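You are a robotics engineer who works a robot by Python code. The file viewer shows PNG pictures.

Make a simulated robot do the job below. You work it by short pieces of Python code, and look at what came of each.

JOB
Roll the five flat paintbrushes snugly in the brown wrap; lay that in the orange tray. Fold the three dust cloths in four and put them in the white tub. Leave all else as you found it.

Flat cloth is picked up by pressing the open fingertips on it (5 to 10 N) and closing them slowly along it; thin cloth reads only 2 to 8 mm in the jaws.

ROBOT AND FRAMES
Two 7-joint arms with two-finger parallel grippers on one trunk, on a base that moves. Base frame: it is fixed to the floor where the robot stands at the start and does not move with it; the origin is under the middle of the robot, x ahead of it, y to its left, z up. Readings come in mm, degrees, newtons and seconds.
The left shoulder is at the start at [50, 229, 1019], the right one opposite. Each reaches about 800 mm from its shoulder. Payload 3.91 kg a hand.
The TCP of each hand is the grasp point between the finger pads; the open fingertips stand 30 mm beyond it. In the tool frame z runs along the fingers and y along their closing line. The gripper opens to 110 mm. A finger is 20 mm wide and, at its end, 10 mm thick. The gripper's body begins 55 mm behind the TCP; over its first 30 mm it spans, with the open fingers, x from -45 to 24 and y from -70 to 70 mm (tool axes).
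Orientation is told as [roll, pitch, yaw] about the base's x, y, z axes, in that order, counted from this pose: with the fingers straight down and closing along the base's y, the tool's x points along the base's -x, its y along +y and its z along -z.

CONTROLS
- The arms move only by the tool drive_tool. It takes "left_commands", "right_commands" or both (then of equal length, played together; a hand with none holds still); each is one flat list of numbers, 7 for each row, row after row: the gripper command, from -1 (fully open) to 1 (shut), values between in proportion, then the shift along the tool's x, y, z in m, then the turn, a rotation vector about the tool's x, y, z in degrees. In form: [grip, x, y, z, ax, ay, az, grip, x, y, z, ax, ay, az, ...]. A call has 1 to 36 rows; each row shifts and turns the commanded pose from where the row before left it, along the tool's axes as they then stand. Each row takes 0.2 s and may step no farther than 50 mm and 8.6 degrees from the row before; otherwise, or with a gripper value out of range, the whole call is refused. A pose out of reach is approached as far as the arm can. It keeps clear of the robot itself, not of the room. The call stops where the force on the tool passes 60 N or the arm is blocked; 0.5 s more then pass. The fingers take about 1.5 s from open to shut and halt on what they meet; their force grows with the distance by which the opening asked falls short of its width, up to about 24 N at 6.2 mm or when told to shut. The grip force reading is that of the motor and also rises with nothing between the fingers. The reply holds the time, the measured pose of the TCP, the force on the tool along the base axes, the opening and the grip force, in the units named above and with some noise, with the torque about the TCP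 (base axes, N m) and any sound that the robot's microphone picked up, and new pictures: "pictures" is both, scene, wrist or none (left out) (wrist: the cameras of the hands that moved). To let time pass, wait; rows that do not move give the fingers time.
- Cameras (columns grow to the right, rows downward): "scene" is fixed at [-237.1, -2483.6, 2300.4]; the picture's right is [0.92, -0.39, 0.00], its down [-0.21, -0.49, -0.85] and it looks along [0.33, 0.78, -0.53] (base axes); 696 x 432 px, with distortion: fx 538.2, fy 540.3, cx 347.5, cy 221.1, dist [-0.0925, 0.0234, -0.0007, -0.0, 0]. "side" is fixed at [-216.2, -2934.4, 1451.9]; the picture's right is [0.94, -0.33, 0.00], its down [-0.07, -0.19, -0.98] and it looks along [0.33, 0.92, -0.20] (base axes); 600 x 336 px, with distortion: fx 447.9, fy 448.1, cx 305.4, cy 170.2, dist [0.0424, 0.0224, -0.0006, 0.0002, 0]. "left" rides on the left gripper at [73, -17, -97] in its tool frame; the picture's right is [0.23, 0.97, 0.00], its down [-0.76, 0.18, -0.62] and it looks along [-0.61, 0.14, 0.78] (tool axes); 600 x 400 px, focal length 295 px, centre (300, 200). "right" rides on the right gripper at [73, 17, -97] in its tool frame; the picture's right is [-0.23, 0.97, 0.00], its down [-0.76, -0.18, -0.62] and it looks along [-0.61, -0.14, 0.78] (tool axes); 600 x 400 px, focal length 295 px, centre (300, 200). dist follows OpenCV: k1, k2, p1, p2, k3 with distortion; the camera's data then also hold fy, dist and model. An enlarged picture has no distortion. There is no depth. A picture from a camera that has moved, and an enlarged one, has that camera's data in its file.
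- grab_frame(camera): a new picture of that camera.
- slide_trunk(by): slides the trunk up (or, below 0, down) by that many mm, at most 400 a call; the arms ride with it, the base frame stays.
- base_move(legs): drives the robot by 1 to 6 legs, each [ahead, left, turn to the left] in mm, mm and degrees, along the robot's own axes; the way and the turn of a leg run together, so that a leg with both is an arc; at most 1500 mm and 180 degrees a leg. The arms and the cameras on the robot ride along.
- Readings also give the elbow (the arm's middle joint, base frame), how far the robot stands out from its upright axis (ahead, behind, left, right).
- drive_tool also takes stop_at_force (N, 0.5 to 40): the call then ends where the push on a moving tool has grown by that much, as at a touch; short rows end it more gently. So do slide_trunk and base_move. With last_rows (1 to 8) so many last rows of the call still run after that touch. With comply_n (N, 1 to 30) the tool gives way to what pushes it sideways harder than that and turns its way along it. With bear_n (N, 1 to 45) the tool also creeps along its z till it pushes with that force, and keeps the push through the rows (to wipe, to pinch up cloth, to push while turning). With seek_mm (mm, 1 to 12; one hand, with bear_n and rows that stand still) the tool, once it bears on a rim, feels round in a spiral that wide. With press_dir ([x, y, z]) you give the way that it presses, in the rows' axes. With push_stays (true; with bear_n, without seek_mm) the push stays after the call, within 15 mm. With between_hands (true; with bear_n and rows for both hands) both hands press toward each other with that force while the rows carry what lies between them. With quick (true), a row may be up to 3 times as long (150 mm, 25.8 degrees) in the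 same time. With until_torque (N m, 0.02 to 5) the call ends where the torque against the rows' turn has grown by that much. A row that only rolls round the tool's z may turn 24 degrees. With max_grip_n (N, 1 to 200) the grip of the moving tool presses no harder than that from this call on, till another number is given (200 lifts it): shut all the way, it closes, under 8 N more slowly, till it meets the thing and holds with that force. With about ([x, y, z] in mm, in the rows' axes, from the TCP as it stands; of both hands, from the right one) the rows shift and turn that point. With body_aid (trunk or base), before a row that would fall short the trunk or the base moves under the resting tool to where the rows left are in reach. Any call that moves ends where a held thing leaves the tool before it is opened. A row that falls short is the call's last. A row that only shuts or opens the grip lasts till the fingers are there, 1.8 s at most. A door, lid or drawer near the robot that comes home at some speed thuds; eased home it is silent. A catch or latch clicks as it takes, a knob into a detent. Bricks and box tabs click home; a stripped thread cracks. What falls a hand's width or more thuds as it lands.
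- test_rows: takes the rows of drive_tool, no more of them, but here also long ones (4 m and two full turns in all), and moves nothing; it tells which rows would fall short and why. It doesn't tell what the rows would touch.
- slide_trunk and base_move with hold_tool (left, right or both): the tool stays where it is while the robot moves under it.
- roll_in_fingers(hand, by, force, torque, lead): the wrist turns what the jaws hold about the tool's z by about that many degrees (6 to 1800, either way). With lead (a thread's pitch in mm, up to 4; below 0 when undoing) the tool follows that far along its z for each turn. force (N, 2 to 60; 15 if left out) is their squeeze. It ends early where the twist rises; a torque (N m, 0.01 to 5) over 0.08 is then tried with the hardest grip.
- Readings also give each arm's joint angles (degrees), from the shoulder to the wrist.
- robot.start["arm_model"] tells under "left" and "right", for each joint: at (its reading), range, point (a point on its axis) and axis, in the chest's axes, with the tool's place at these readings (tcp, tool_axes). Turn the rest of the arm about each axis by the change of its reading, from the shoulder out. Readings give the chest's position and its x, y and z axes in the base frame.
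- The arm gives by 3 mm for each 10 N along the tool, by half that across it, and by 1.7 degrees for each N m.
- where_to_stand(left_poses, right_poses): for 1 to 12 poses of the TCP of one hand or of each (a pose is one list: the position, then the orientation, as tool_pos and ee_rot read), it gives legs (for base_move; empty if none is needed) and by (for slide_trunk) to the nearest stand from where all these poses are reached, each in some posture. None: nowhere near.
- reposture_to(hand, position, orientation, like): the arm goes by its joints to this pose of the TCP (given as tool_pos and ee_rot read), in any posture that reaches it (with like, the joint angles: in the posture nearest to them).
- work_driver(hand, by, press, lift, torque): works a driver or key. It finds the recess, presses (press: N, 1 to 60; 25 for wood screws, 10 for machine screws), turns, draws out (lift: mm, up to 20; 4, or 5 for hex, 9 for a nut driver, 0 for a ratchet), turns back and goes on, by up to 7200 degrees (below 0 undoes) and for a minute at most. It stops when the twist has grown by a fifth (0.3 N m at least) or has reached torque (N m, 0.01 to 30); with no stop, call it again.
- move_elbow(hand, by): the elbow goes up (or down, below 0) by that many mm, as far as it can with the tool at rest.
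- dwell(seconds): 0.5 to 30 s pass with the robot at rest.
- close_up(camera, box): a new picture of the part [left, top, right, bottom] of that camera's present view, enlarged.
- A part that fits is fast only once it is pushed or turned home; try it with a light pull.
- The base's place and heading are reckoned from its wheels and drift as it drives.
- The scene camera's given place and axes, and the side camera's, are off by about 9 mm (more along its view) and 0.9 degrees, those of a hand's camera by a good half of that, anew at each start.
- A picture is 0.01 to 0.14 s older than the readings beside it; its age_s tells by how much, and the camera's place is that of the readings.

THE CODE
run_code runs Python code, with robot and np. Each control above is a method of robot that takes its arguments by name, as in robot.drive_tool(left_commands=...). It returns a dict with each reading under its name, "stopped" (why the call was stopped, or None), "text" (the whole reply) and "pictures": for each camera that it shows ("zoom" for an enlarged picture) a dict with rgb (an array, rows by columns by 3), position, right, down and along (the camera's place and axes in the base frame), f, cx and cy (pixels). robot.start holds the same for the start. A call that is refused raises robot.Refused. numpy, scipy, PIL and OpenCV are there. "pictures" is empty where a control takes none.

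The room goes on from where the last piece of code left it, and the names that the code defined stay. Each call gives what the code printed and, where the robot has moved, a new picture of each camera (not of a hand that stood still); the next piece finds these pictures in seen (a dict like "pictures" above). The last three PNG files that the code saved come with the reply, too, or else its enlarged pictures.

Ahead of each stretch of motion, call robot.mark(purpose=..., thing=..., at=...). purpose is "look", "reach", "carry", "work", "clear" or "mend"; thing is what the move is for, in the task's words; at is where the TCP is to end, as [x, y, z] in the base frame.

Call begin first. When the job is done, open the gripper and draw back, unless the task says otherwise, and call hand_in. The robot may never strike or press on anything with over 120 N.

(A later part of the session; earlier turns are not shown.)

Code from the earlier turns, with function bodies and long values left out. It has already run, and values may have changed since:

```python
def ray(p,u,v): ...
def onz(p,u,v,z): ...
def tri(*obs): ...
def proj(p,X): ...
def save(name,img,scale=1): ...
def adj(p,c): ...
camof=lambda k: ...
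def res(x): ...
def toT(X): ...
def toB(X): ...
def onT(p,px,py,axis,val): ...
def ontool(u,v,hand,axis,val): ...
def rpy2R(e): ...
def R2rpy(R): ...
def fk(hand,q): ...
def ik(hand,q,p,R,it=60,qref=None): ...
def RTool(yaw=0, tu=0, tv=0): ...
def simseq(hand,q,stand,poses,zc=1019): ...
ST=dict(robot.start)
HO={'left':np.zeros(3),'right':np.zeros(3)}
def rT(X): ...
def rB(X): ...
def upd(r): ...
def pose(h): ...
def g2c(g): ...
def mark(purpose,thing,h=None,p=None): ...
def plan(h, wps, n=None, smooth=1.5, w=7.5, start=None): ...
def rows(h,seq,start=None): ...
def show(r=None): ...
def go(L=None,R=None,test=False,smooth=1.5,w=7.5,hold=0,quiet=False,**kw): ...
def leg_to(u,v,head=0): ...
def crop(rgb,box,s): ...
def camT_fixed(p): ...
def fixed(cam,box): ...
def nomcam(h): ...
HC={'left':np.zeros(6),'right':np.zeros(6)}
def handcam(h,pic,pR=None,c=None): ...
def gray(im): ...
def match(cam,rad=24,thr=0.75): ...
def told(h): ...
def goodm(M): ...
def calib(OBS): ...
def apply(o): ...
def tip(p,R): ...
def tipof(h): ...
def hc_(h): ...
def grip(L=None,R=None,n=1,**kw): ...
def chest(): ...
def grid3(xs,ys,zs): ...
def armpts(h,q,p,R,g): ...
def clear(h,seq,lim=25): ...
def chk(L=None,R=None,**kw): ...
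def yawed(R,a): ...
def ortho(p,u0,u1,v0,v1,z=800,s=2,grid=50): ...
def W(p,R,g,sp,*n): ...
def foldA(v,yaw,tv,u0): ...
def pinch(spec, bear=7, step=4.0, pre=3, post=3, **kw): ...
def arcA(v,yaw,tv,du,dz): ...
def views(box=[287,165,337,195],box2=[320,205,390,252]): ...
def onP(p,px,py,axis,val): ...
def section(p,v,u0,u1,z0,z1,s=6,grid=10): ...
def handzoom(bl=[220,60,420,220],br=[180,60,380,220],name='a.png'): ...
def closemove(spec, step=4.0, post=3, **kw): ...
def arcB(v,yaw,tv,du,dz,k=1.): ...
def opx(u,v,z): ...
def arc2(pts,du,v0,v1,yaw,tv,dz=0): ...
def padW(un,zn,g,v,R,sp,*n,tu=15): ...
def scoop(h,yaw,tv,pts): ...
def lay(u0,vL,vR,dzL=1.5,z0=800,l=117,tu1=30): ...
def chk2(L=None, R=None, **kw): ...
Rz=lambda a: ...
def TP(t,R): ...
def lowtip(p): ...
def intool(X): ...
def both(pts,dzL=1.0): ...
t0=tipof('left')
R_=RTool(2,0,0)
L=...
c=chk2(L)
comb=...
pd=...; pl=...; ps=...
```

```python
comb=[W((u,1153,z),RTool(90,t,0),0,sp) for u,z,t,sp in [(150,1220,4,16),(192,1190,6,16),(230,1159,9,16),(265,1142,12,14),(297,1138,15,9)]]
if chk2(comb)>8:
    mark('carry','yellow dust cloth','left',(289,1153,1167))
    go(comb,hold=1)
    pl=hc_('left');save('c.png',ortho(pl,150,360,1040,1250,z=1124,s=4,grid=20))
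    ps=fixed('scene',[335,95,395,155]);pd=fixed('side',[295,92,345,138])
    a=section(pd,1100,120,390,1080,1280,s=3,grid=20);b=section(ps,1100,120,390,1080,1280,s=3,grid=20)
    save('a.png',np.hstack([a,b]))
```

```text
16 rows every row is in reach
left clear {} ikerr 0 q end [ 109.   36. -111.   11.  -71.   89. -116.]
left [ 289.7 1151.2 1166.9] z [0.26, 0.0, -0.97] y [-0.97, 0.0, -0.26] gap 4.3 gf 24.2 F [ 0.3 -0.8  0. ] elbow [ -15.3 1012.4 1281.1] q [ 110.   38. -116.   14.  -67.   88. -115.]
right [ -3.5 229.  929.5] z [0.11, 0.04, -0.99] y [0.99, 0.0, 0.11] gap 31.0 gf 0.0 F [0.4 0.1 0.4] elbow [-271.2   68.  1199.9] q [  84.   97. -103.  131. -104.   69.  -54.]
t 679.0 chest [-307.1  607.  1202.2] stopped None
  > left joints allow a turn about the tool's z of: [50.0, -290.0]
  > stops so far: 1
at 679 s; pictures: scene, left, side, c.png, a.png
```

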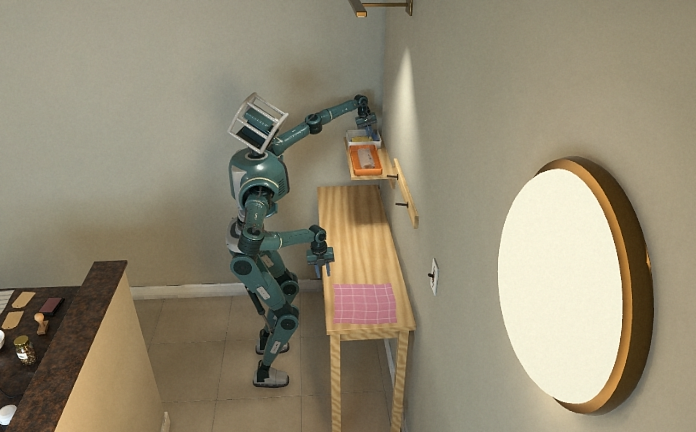

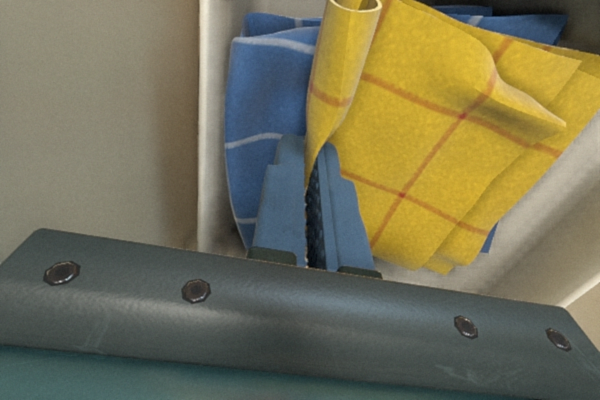

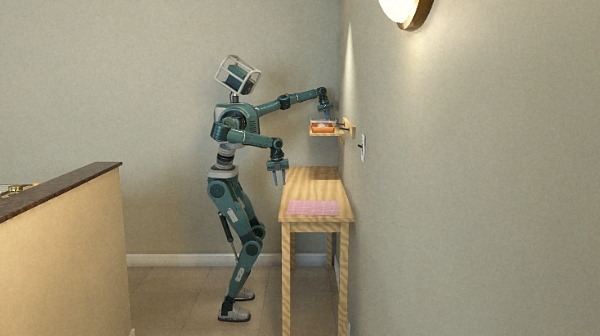

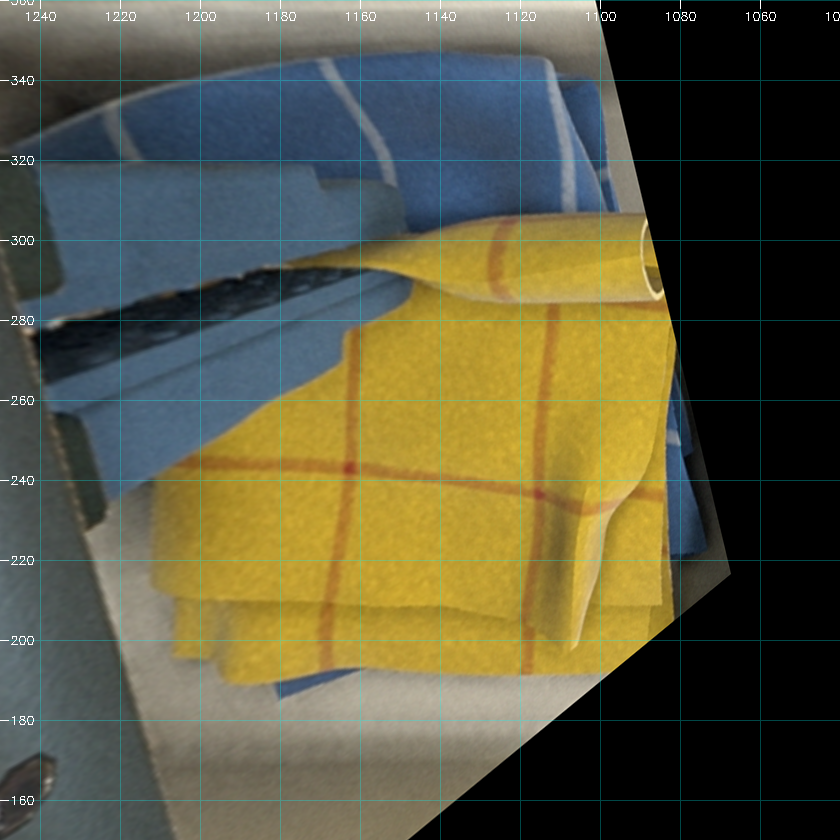

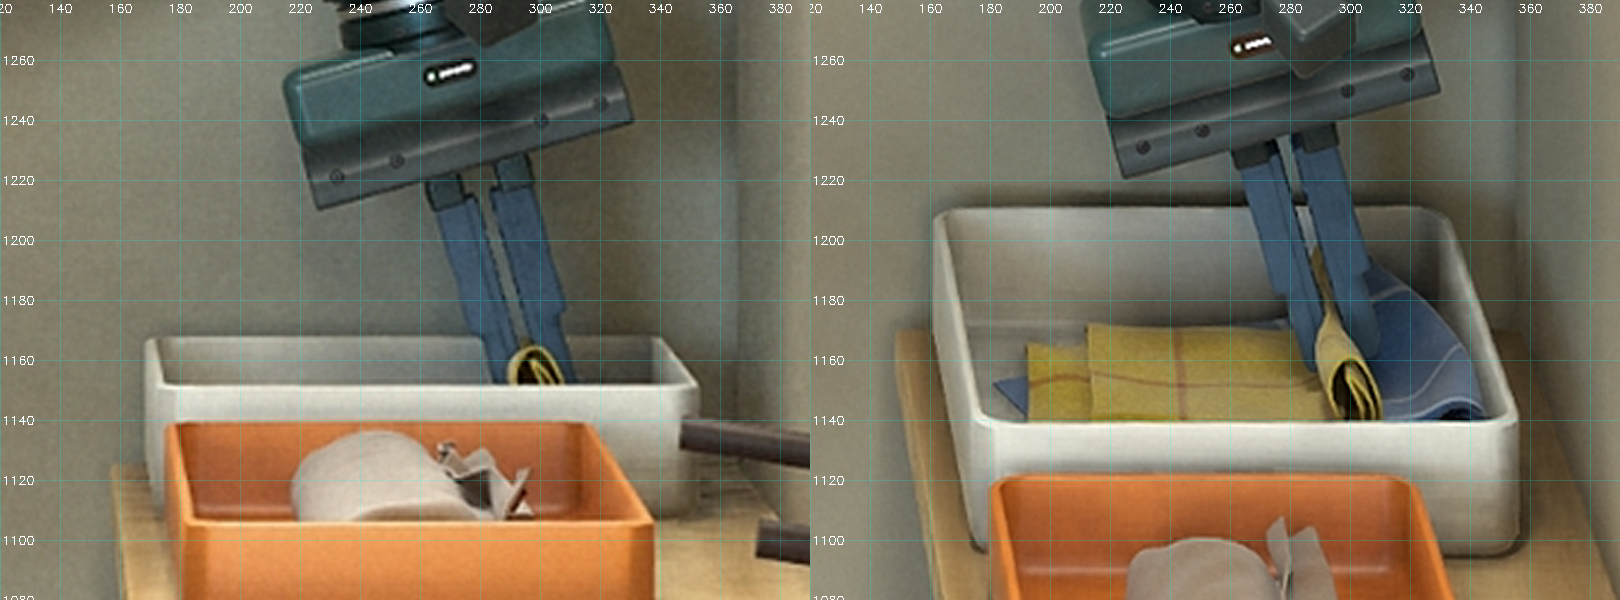

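```python
L=[W((298,1151,1134),RTool(90,16,0),20,8,3),W((308,1151,1141),RTool(90,18,0),20,6),W((316,1151,1153),RTool(90,22,0),18,7),W((300,1150,1182),RTool(90,24,0),18,16),W((232,1140,1222),RTool(90,16,0),24,24)]
c=chk2(L,smooth=1.0)
if c>5:
    mark('clear','yellow dust cloth','left',(224,1140,1251))
    go(L,smooth=1.0,hold=1)
    pl=hc_('left');save('c.png',ortho(pl,150,360,1040,1250,z=1124,s=4,grid=20))
    ps=fixed('scene',[342,120,387,150]);save('b.png',ps['rgb'],1.5)
```

```text
13 rows every row is in reach
left clear {('fing', 'shelf'): (19, 2), ('fing', 'tubB'): (14, 6)} ikerr 0 q end [ 131.   53. -119.   46.  -73.   94. -100.]
left [ 224.  1140.8 1251.1] z [0.28, -0.0, -0.96] y [-0.96, -0.01, -0.28] gap 24.2 gf 0.1 F [ 0.5 -0.7  0. ] elbow [-102.1 1073.  1330. ] q [ 132.   52. -122.   46.  -71.   93. -100.]
right [ -3.4 228.9 929.5] z [0.11, 0.04, -0.99] y [0.99, 0.0, 0.11] gap 31.0 gf 0.1 F [ 0.4  0.  -0.1] elbow [-271.2   68.  1199.9] q [  84.   97. -103.  131. -104.   69.  -54.]
t 682.2 chest [-306.9  606.9 1202.3] stopped None
  > left joints allow a turn about the tool's z of: [70.0, -270.0]
  > stops so far: 1
at 682 s; pictures: scene, left, side, c.png, b.png
```

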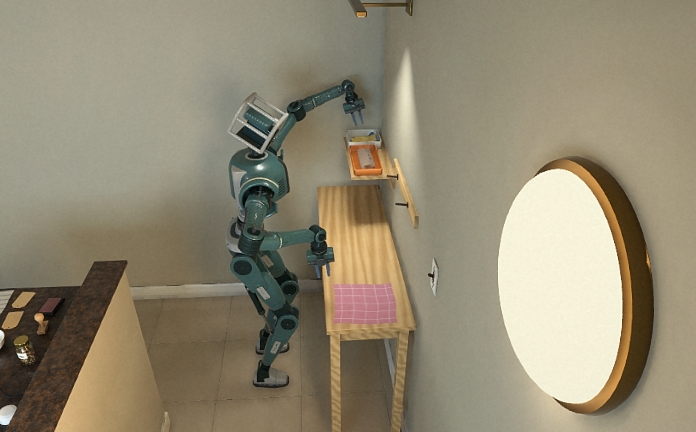

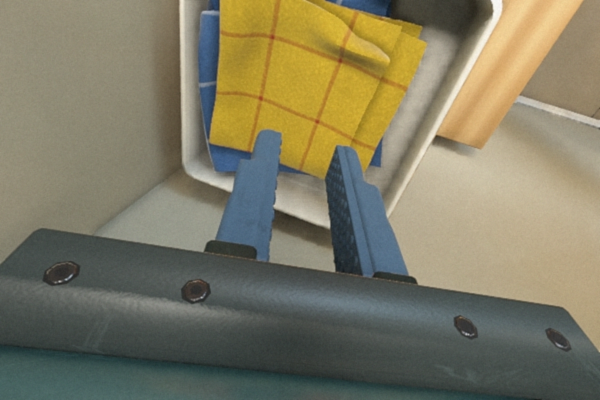

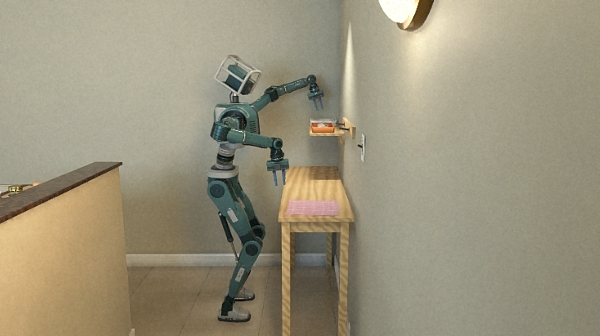

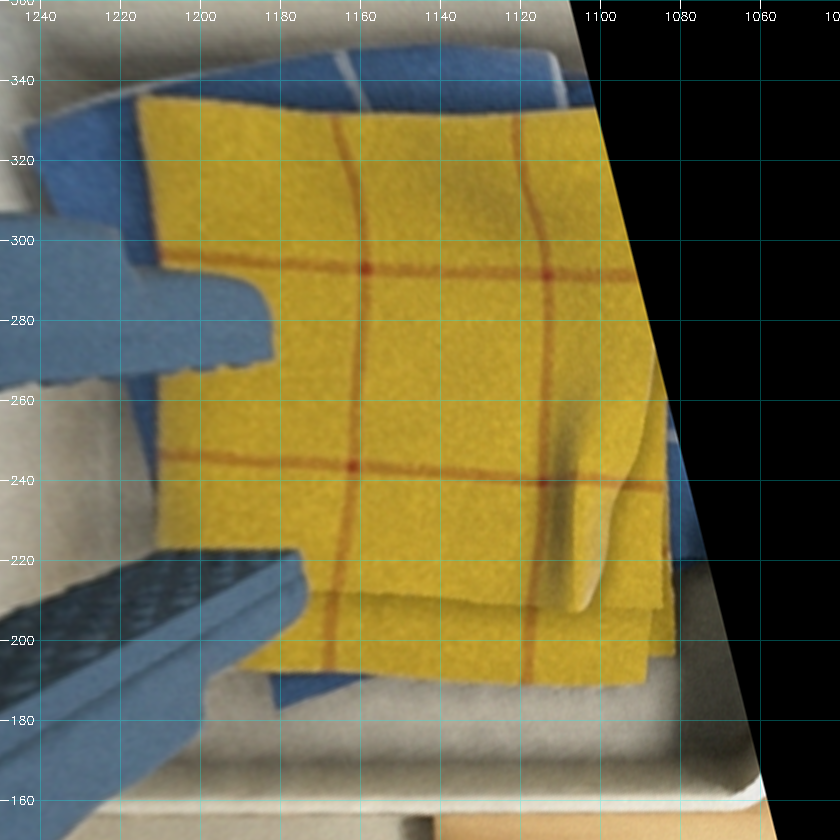

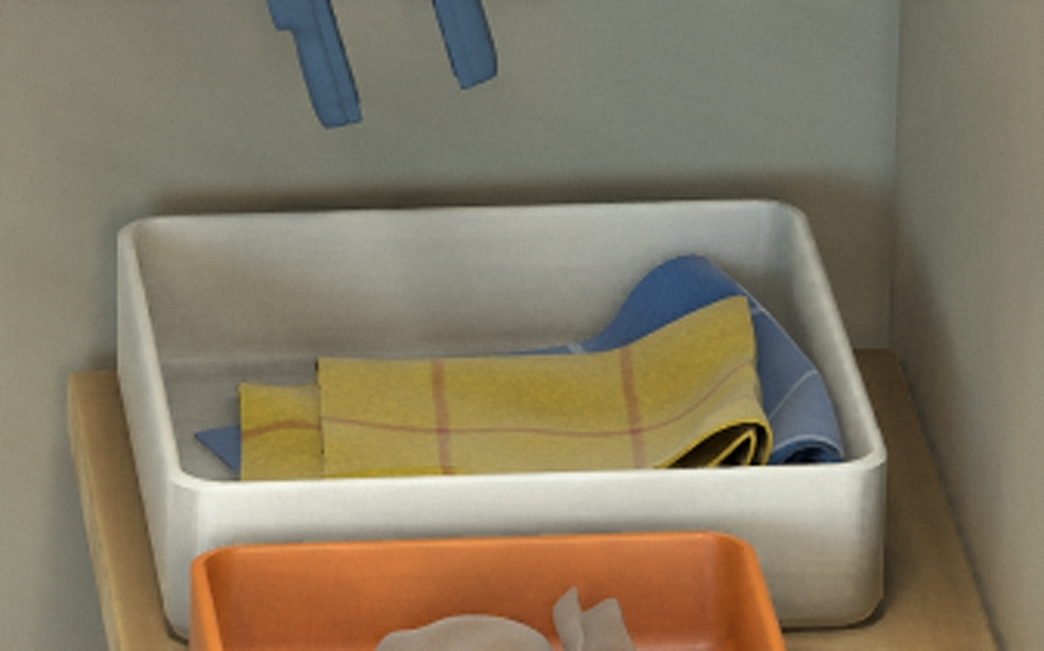

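```python
Rs=RTool(90,19,17)
L=[W((275,1185,1195),RTool(90,19,12),12,22),W((304,1203,1160),Rs,12,14),W((306,1204,1150),Rs,12,8)]
L2=[W((309,1205,1122),Rs,12,5)]
c=chk2(L+L2)
if c>3:
    mark('work','blue dust cloth','left',(300,1197,1152))
    go(L,quiet=True)
    r=go(L2,stop_at_force=5,quiet=True);print(r['stopped'],tipof('left'));show()
    ps=fixed('scene',[342,120,387,150]);save('b.png',ps['rgb'],1.5)
```

```text
15 rows every row is in reach
left clear {('fing', 'tubL'): (15, 13), ('fing', 'tubB'): (21, 14), ('fing', 'shelf'): (4, 14)} ikerr 0 q end [ 113.   44. -125.   31.  -77.   72. -103.]
stopped in row 8 (left hand): the force on the tool changed by as much as was asked; the commanded pose now lies on the row's line, as far along as the tool got [ 308.3 1204.9 1127.1]
left [ 298.9 1196.1 1154.2] z [0.31, 0.29, -0.9] y [-0.94, -0.0, -0.33] gap 12.1 gf 0.2 F [ 0.4 -0.6  3.3] elbow [ -39.1 1039.1 1284.9] q [ 113.   44. -123.   30.  -79.   73. -103.]
right [ -3.8 228.9 929.5] z [0.11, 0.04, -0.99] y [0.99, 0.0, 0.11] gap 31.0 gf 0.1 F [0.1 0.4 0.1] elbow [-271.2   68.  1199.9] q [  84.   97. -103.  131. -104.   69.  -54.]
t 686.8 chest [-307.4  606.9 1202.2] stopped stopped in row 8 (left hand): the force on the tool changed by as much as was asked; the commanded pose now lies on the row's line, as far along as the tool got
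at 687 s; pictures: scene, left, side, b.png
```

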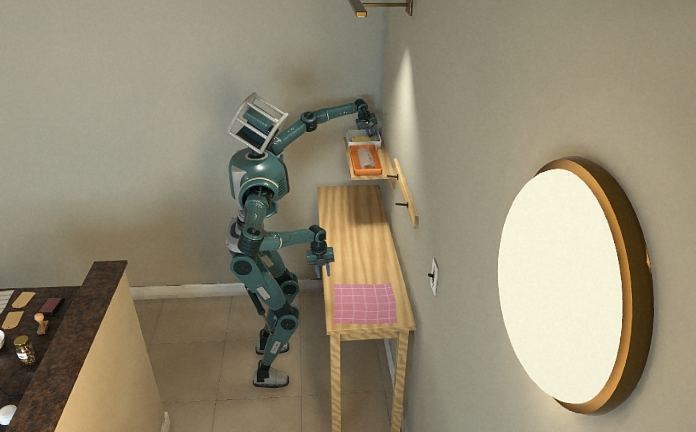

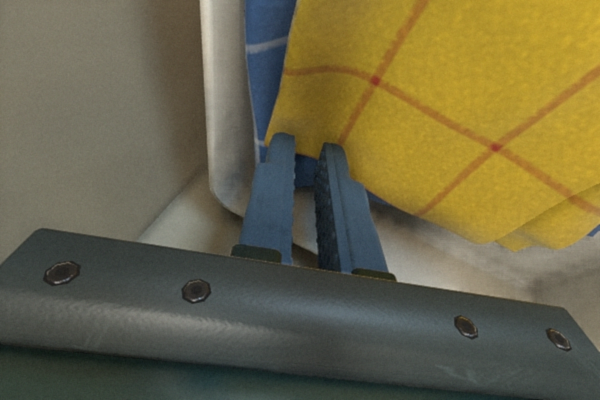

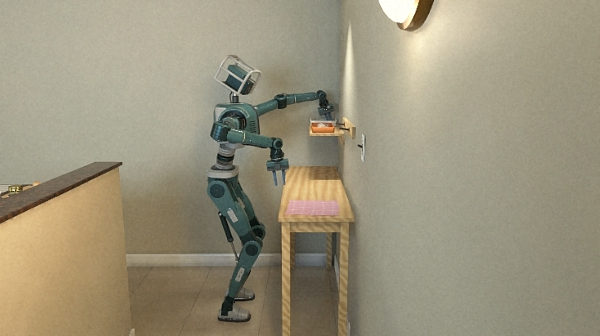

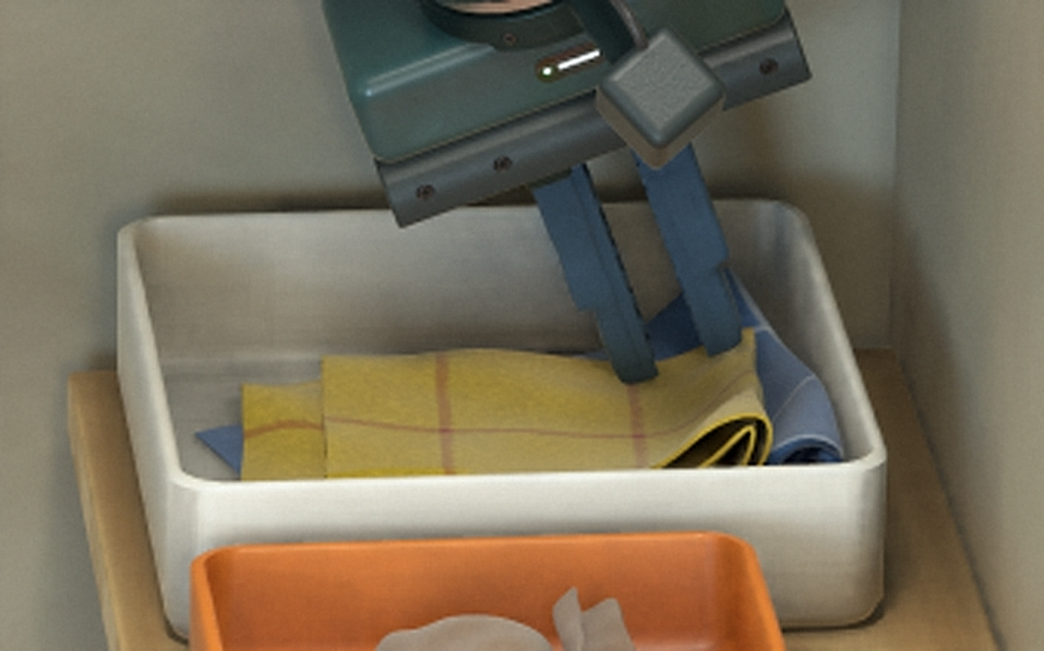

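```python
import inspect
print(tipof('left'), tipof('right'))
```

```text
[ 308.3 1204.9 1127.1] [ -0.5 230.  899.7]
at 687 s; pictures: none, as the robot has not moved
```

```python
L=[W((308,1205,1152),RTool(90,19,17),14,10),W((290,1180,1187),RTool(90,21,8),20,20),W((225,1140,1224),RTool(90,16,0),31,30),W((170,1135,1228),RTool(90,12,0),31,30)]
c=chk2(L,None,smooth=1.0);print(c)
if c>-99:
    mark('clear','dust cloths in the white tub','left',L[-1][0])
    r=go(L,None,smooth=1.0,stop_at_force=None) if False else go(L,None,smooth=1.0,pictures='wrist')
    cam=handcam('left',r['pictures']['left'])
    save('a.png',ortho(cam,150,380,1040,1260,z=1130,s=3,grid=50))
    save('b.png',fixed('scene',[342,120,387,150])['rgb'])
    save('c.png',fixed('side',[295,92,345,138])['rgb'])
```

```text
11 rows every row is in reach
left clear {('fing', 'shelf'): (13, 0), ('fing', 'tubB'): (21, 0), ('fing', 'tubL'): (15, 0)} ikerr 0 q end [ 140.   61. -121.   62.  -76.  101.  -94.]
13
left [ 163.8 1134.8 1256.3] z [0.21, 0.0, -0.98] y [-0.98, 0.0, -0.21] gap 30.7 gf 0.0 F [ 0.6 -0.6  0.2] elbow [-148.7 1101.4 1320. ] q [ 140.   62. -121.   62.  -76.  101.  -94.]
right [ -3.4 229.  929.6] z [0.11, 0.04, -0.99] y [0.99, 0.0, 0.11] gap 31.0 gf 0.0 F [-0.1  0.1 -0.1] elbow [-271.    68.2 1199. ] q [  84.   97. -103.  131. -104.   69.  -54.]
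t 689.6 chest [-307.   607.1 1201.6] stopped None
  > left joints allow a turn about the tool's z of: [80.0, -270.0]
  > stops so far: 1
at 690 s; pictures: scene, left, side, a.png, b.png, c.png
```

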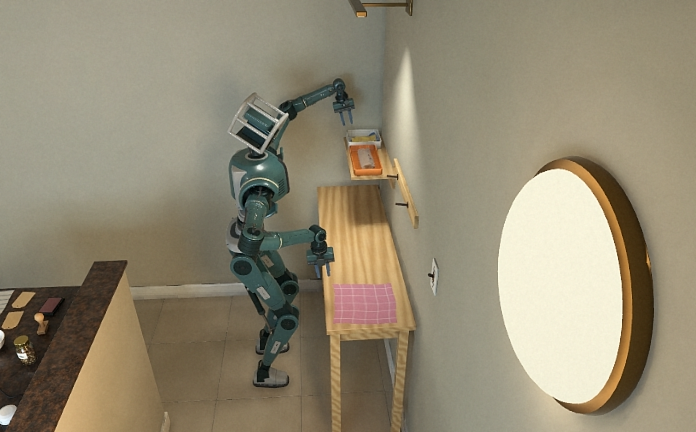

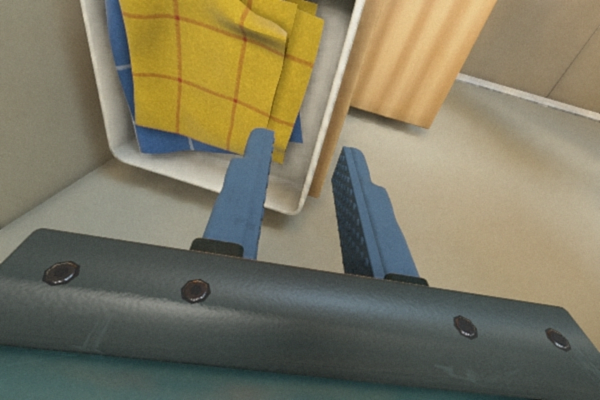

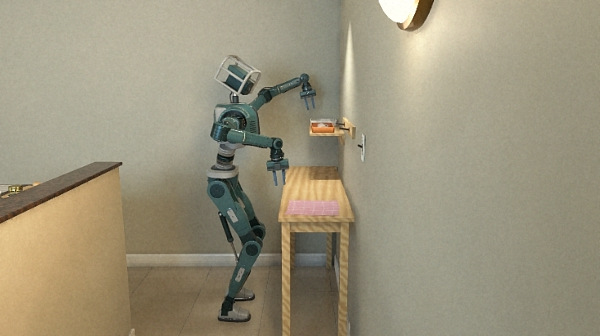

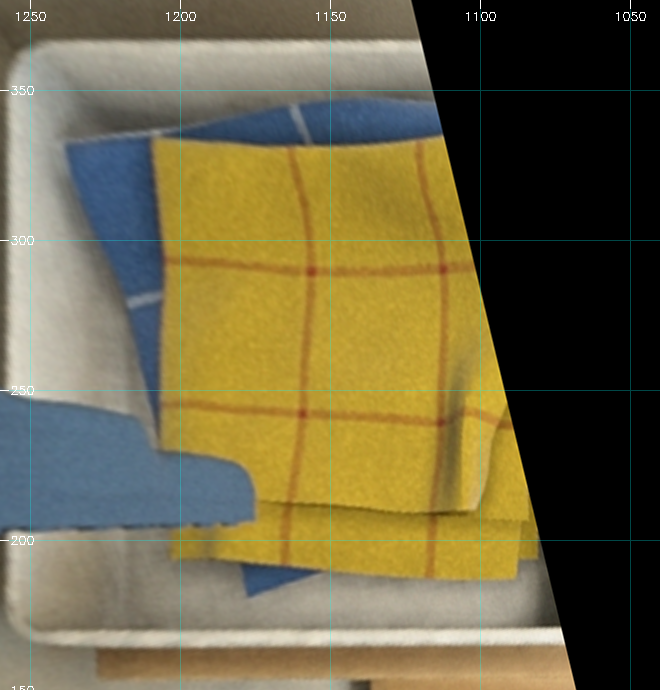

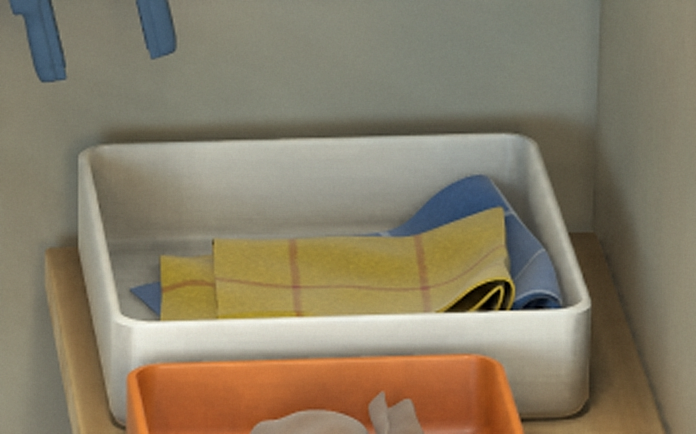

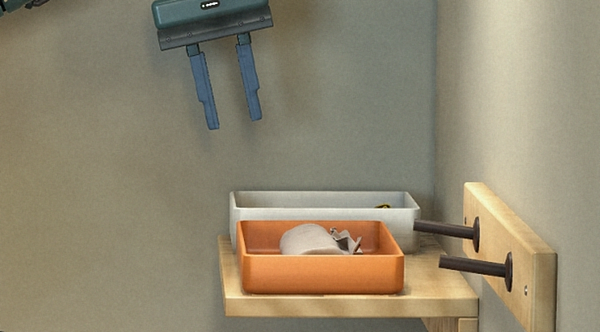

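```python
cam=fixed('scene',[322,272,412,332])
save('a.png',ortho(cam,-20,380,-30,370,z=800,s=2,grid=50))
print(HO,HC)
```

```text
{'left': array([-0.2, -3.5,  1.5]), 'right': array([ 1.6,  0.5, -0.2])} {'left': array([-0.1,  0.1,  0.2, -2.2, -1.2,  0.9]), 'right': array([-0.6, -0. , -0.5, -0.6,  5.2, -0.5])}
at 690 s; pictures: a.png
```

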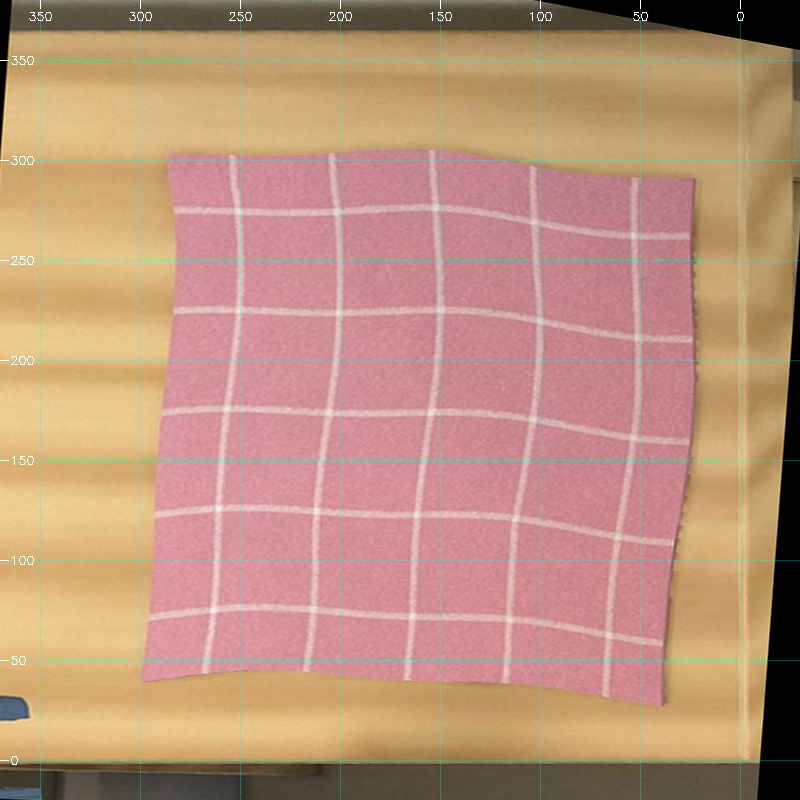

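```python
qL=np.array(ST['left_joint angles']);qR=np.array(ST['right_joint angles'])
for B in (200,250):
    d=607-B
    print('B',B)
    Ls=[(tip((70,1060,1222),RTool(90,8,0)),RTool(90,8,0)),(tip((60,800,1050),RTool(90,4,0)),RTool(90,4,0))]+[(tip((u,276+d,z),RTool(90,t,-2)),RTool(90,t,-2)) for u,z,t in((150,900,0),(171,801,0),(228,940,8),(96,807,30))]
    simseq('left',qL,(-307,607),Ls,zc=1202)
    Rs=[(tip((u,37+d,z),RTool(-90,t,2)),RTool(-90,t,2)) for u,z,t in((150,900,0),(159,800,0),(228,940,8),(96,807,30))]
    simseq('right',qR,(-307,607),Rs,zc=1202)
for j in robot.start['arm_model']['left']:
    print(j, robot.start['arm_model']['left'][j] if not isinstance(robot.start['arm_model']['left'],list) else '')
```

```text
B 200
left [  65.8 1060.  1251.7] q [ 155.   75. -122.   95.  -74.  113.  -71.] err 0 0 elbow [-208. 1131. 1284.] wrist [  39. 1060. 1440.]
left [  57.9  800.  1079.9] q [ 131.   50. -122.  126.  -73.   75.  -22.] err 0 0 elbow [ -89. 1062. 1333.] wrist [  45.  800. 1269.]
left [150. 684. 930.] q [ 104.   21. -123.   96.  -78.   59.  -22.] err 0 0 elbow [  33.  929. 1261.] wrist [ 150.  691. 1120.]
left [171. 684. 831.] q [  91.   15. -127.   82.  -82.   52.  -26.] err 0 0 elbow [  46.  902. 1195.] wrist [ 171.  691. 1021.]
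left [223.8 684.  969.7] q [ 105.   18. -121.   84.  -78.   61.  -29.] err 0 0 elbow [  35.  917. 1271.] wrist [ 197.  691. 1158.]
left [ 81. 684. 833.] q [  92.   16. -136.  118. -146.   63.   38.] err 0 0 elbow [  45.  907. 1198.] wrist [-14. 691. 997.]
right [150. 443. 930.] q [ 85.  41. -98. 101. -95.  78. -30.] err 0 0 elbow [ -12.  189. 1177.] wrist [ 150.  436. 1120.]
right [159. 443. 830.] q [  75.   36. -102.   91. -102.   68.  -32.] err 0 0 elbow [  -6.  210. 1131.] wrist [ 159.  436. 1020.]
right [223.8 443.  969.7] q [ 89.  37. -96.  90. -96.  77. -36.] err 0 0 elbow [   4.  209. 1193.] wrist [ 197.  436. 1158.]
right [ 81. 443. 833.] q [  68.   48. -111.  124. -157.   68.    7.] err 0 0 elbow [ -53.  161. 1113.] wrist [-14. 436. 997.]
B 250
left [  65.8 1060.  1251.7] q [ 155.   75. -122.   95.  -74.  113.  -71.] err 0 0 elbow [-208. 1131. 1284.] wrist [  39. 1060. 1440.]
left [  57.9  800.  1079.9] q [ 131.   50. -122.  126.  -73.   75.  -22.] err 0 0 elbow [ -89. 1062. 1333.] wrist [  45.  800. 1269.]
left [150. 634. 930.] q [ 102.   13. -121.   90.  -76.   60.  -19.] err 0 0 elbow [  45.  887. 1256.] wrist [ 150.  641. 1120.]
left [171. 634. 831.] q [  89.    8. -125.   76.  -80.   54.  -24.] err 0 0 elbow [  52.  861. 1188.] wrist [ 171.  641. 1021.]
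left [223.8 634.  969.7] q [ 104.   10. -119.   79.  -77.   62.  -27.] err 0 0 elbow [  44.  875. 1267.] wrist [ 197.  641. 1158.]
left [ 81. 634. 833.] q [  94.    4. -136.  112. -139.   61.   43.] err 0 0 elbow [  53.  843. 1209.] wrist [-14. 641. 997.]
right [150. 393. 930.] q [ 85.  48. -99. 102. -95.  77. -36.] err 0 0 elbow [ -37.  159. 1181.] wrist [ 150.  386. 1120.]
right [159. 393. 830.] q [  75.   43. -103.   92. -101.   66.  -38.] err 0 0 elbow [ -26.  180. 1137.] wrist [ 159.  386. 1020.]
right [223.8 393.  969.7] q [ 89.  43. -96.  91. -96.  76. -42.] err 0 0 elbow [ -18.  180. 1195.] wrist [ 197.  386. 1158.]
right [ 81. 393. 833.] q [  66.   58. -109.  125. -158.   62.    0.] err 0 0 elbow [ -94.  125. 1124.] wrist [-14. 386. 997.]
at [108.6, 15.04, -84.28, 83.9, -73.07, 102.14, -108.08]
range [[-66.0, 170.0], [-23.0, 147.0], [-147.0, 147.0], [2.0, 144.0], [-164.0, 164.0], [-115.0, 115.0], [-172.0, 172.0]]
point [[50.0, 164.6, 0.0], [50.0, 229.0, 0.0], [135.1, 253.1, 28.6], [338.0, 290.2, 99.0], [385.4, 208.3, 124.8], [448.4, 19.0, 167.3], [448.6, 19.2, 112.3]]
axis [[0.0, -1.0, 0.0], [-0.3189, 0.0, 0.9478], [-0.9153, -0.2595, -0.308], [0.3418, -0.0962, -0.9348], [-0.3089, 0.9279, -0.2085], [0.9486, 0.3164, 0.0027], [-0.002, -0.0026, 1.0]]
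slides [False, False, False, False, False, False, False]
tcp [448.8, 19.5, -22.7]
tool_axes [[-1.0, -0.0064, -0.002], [-0.0064, 1.0, 0.0026], [0.002, 0.0026, -1.0]]
at 690 s; pictures: none, as the robot has not moved
```

```python
B=257;d=607-B
L=[W((70,1075,1224),RTool(90,8,0),31,45),W((45,900,1130),RTool(90,4,0),31,45),W((70,720,990),RTool(90,2,-1),31,45),W((150,276+d,885),RTool(90,0,-2),31,40)]
R=[W((140,37+d,885),RTool(-90,0,2),31,14)]
c=chk2(L,R);print(c)
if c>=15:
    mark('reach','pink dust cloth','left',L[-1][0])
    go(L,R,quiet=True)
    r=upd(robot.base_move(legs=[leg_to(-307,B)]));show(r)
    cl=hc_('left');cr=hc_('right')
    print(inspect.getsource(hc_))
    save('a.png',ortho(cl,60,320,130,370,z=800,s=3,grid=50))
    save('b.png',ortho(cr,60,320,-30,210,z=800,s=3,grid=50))
```

```text
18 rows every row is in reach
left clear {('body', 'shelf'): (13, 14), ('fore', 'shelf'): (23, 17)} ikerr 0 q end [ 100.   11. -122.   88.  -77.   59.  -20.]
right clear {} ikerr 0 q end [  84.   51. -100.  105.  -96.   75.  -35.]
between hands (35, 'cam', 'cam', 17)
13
at 690 s; pictures: scene, side
```

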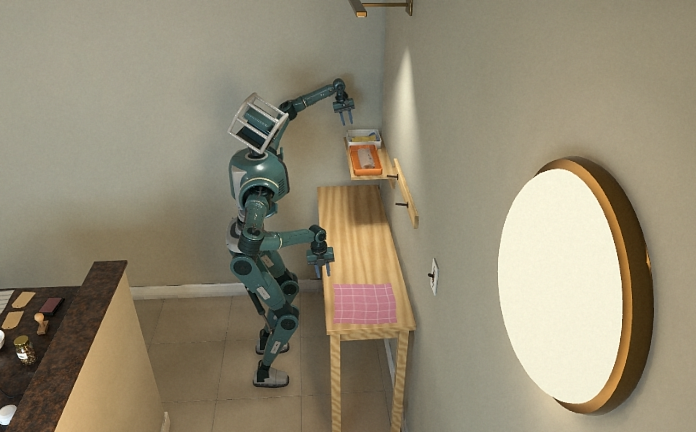

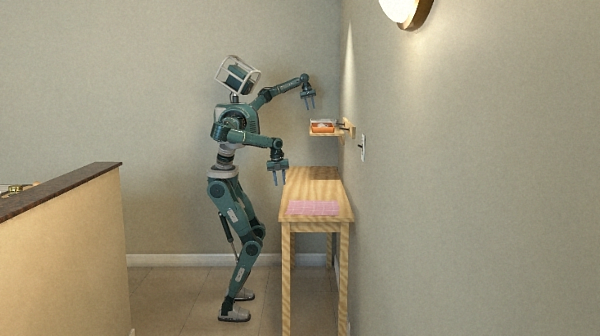

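```python
L=[W((70,1075,1224),RTool(90,8,0),31,45),W((30,900,1130),RTool(90,4,0),31,45),W((45,700,985),RTool(90,2,-1),31,45),W((135,276+d,885),RTool(90,0,-2),31,40)]
R=[W((125,37+d,885),RTool(-90,0,2),31,14)]
c=chk2(L,R);print(c)
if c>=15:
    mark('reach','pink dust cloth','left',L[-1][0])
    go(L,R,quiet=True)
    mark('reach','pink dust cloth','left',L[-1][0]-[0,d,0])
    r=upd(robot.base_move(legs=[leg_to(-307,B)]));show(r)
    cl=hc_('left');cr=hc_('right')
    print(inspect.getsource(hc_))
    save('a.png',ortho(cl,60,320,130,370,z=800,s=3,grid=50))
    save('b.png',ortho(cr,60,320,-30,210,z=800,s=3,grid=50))
```

```text
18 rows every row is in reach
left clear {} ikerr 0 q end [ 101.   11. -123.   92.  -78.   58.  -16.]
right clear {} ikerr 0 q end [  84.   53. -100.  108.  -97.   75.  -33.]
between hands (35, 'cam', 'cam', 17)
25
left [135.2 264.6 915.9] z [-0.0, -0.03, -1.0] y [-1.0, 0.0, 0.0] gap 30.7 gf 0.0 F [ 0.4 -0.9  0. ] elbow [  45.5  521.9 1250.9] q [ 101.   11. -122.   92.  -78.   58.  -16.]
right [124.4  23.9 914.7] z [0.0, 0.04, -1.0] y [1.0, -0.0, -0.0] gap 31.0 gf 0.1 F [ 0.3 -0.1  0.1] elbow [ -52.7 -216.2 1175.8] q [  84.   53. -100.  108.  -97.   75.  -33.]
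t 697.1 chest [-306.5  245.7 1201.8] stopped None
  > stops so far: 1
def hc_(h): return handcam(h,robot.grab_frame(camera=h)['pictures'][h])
at 697 s; pictures: scene, right, left, side, a.png, b.png
```

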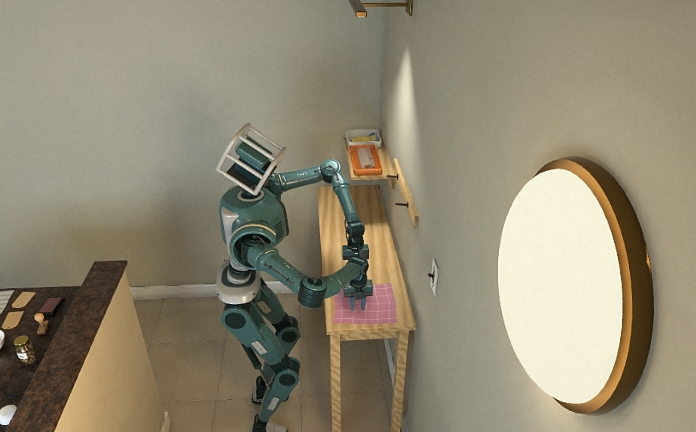

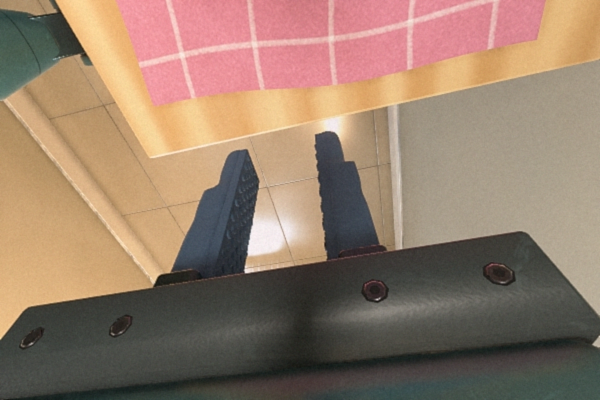

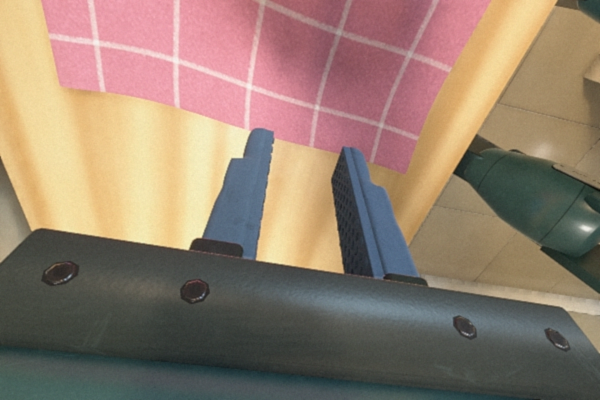

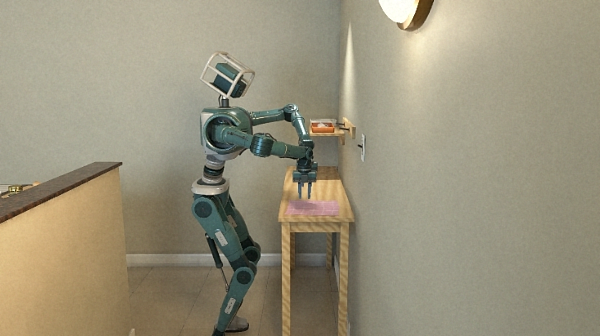

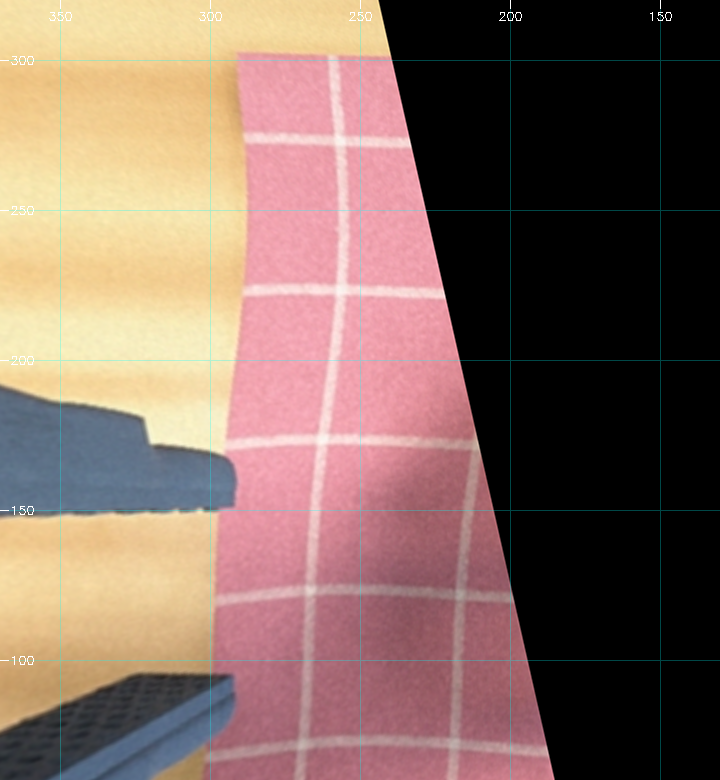

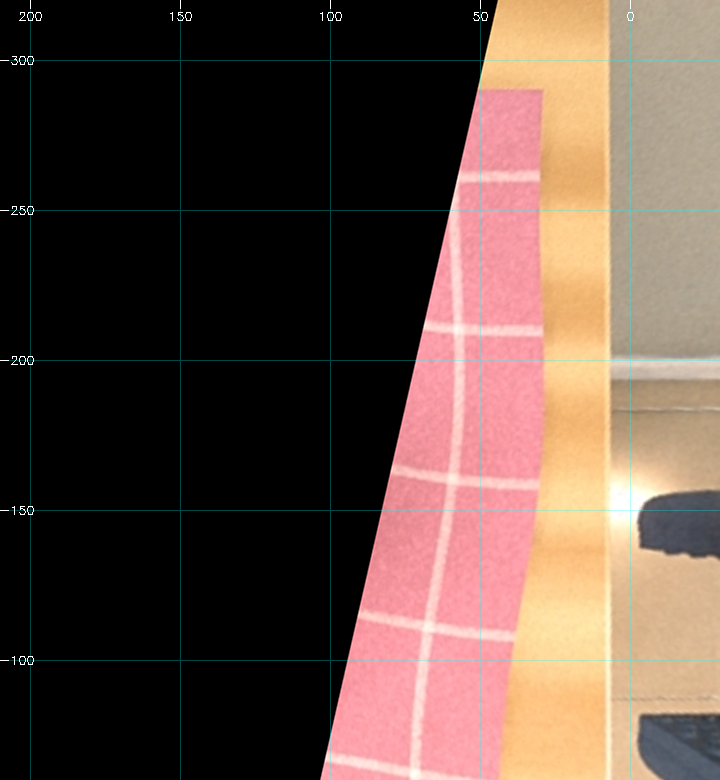

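```python
L=[W((166,281,825),RTool(86,0,-2),31,25),W((169.5,283,802.5),RTool(86,0,-2),31,10)]
R=[W((154,41,824),RTool(-94,0,2),31,25),W((157.5,43,801),RTool(-94,0,2),31,10)]
c=chk2(L,R);print(c)
if c>=15:
    mark('reach','pink dust cloth','left',L[-1][0])
    r=go(L,R,hold=1)
    mark('work','pink dust cloth','left')
    r=pinch({'left':None,'right':None},max_grip_n=15,pre=3,post=3)
    save('a.png',fixed('scene',[322,262,412,332])['rgb'])
```

```text
7 rows every row is in reach
left clear {} ikerr 0 q end [  90.   10. -126.   78.  -81.   53.  -29.]
right clear {} ikerr 0 q end [  75.   43. -103.   93. -101.   67.  -32.]
between hands (35, 'cam', 'cam', 1)
25
left [169.9 285.1 831.8] z [0.0, -0.03, -1.0] y [-1.0, 0.07, -0.0] gap 30.7 gf 0.1 F [ 0.6 -0.9  0.8] elbow [  50.4  513.8 1188.1] q [  90.   10. -125.   78.  -81.   54.  -28.]
right [157.3  42.2 830.8] z [-0.0, 0.04, -1.0] y [1.0, -0.07, -0.01] gap 31.0 gf 0.0 F [-0.   0.3  0.2] elbow [ -23.6 -177.7 1135.1] q [  75.   43. -102.   93. -102.   67.  -33.]
t 698.8 chest [-306.5  246.5 1201.8] stopped None
  > left joints allow a turn about the tool's z of: [140.0, -210.0]
  > right joints allow a turn about the tool's z of: [210.0, -140.0]
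  > stops so far: 1
left [169.8 283.9 831.2] z [0.0, -0.04, -1.0] y [-1.0, 0.07, -0.01] gap 2.5 gf 14.8 F [-0.3 -1.   7.1] elbow [  49.8  512.9 1185.9] q [  89.   10. -125.   78.  -81.   54.  -29.]
right [157.8  43.3 829. ] z [0.0, 0.04, -1.0] y [1.0, -0.07, 0.0] gap 2.5 gf 14.8 F [-1.2 -1.   8.1] elbow [ -22.7 -176.3 1133. ] q [  74.   43. -102.   92. -102.   67.  -33.]
t 703.2 chest [-307.9  246.6 1201.9] stopped None
  > left joints allow a turn about the tool's z of: [140.0, -210.0]
  > right joints allow a turn about the tool's z of: [210.0, -140.0]
  > stops so far: 1
left tip [169.9 282.9 801.2]
right tip [157.9  44.4 799. ]
at 703 s; pictures: scene, right, left, side, a.png
```

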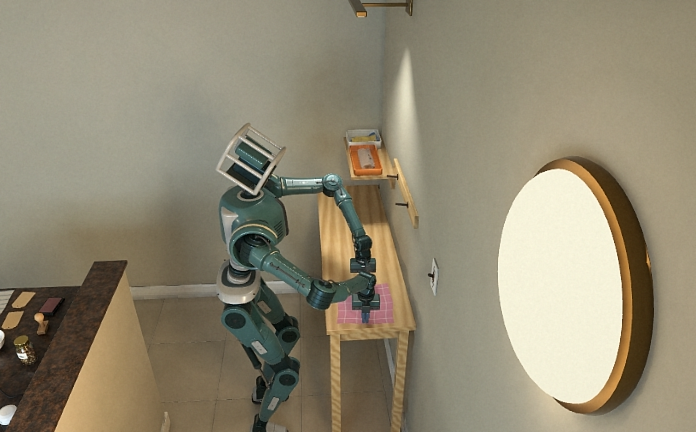

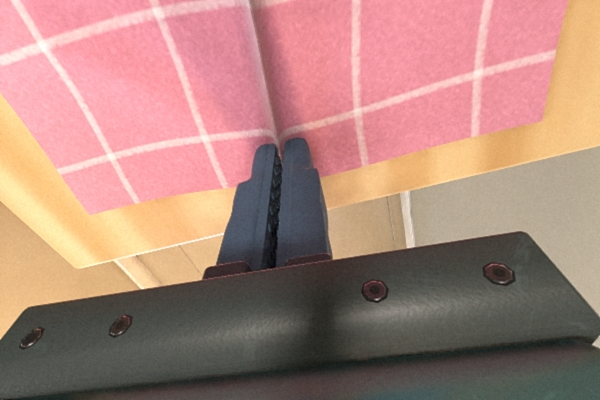

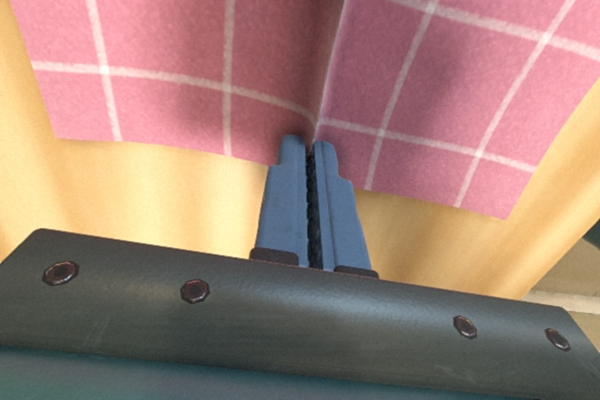

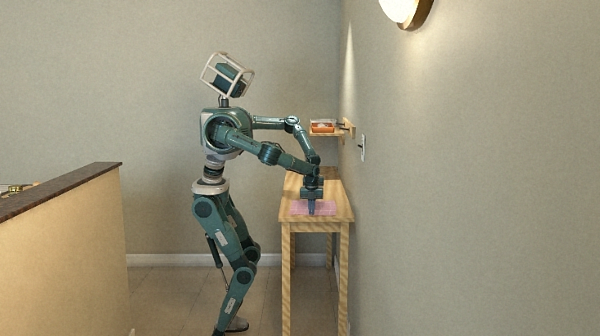

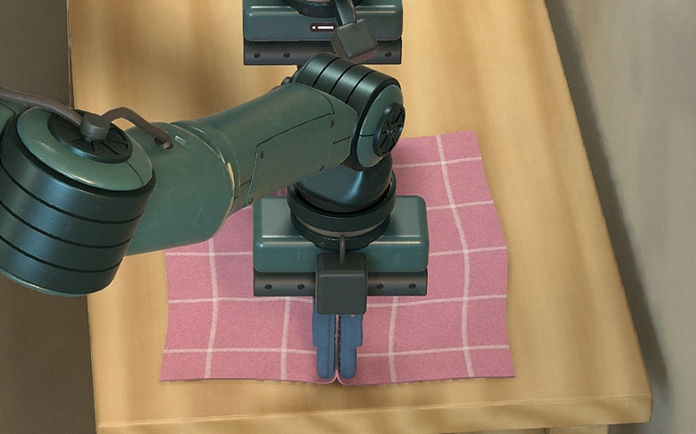

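```python
vL,vR=283,44.5
L=[W((171,283,815),RTool(86,0,-2),0,10),W((192,283,880),RTool(88,2,-2),0,20),W((228,vL,941.5),RTool(90,6,-2),0,20)]
R=[W((160,44.5,813.5),RTool(-94,0,2),0,10),W((186,44.5,878.5),RTool(-92,2,2),0,20),W((228.5,vR,940),RTool(-90,6,2),0,20)]
c=chk2(L,R);print(c)
if c>=15:
    mark('work','pink dust cloth','left',L[-1][0])
    r=go(L,R,hold=1)
    save('a.png',fixed('scene',[322,240,412,332])['rgb'])
    save('b.png',fixed('side',[275,160,360,230])['rgb'])
```

```text
11 rows every row is in reach
left clear {} ikerr 0 q end [ 103.   12. -118.   78.  -75.   64.  -30.]
right clear {} ikerr 0 q end [ 88.  42. -95.  89. -94.  78. -42.]
between hands (34, 'cam', 'cam', 10)
25
left [224.9 284.3 967.5] z [0.1, -0.04, -0.99] y [-1.0, 0.01, -0.1] gap 2.5 gf 14.7 F [ 0.5 -0.9 -0.3] elbow [  43.8  526.9 1256. ] q [ 102.   12. -117.   78.  -76.   64.  -30.]
right [225.9  43.5 966.2] z [0.1, 0.04, -0.99] y [1.0, 0.0, 0.1] gap 2.5 gf 14.8 F [0.4 0.  0.1] elbow [  -8.3 -171.6 1188.1] q [ 87.  42. -94.  89. -95.  79. -42.]
t 705.9 chest [-306.6  246.5 1201.6] stopped None
  > left joints allow a turn about the tool's z of: [140.0, -210.0]
  > right joints allow a turn about the tool's z of: [210.0, -130.0]
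  > stops so far: 1
at 706 s; pictures: scene, right, left, side, a.png, b.png
```

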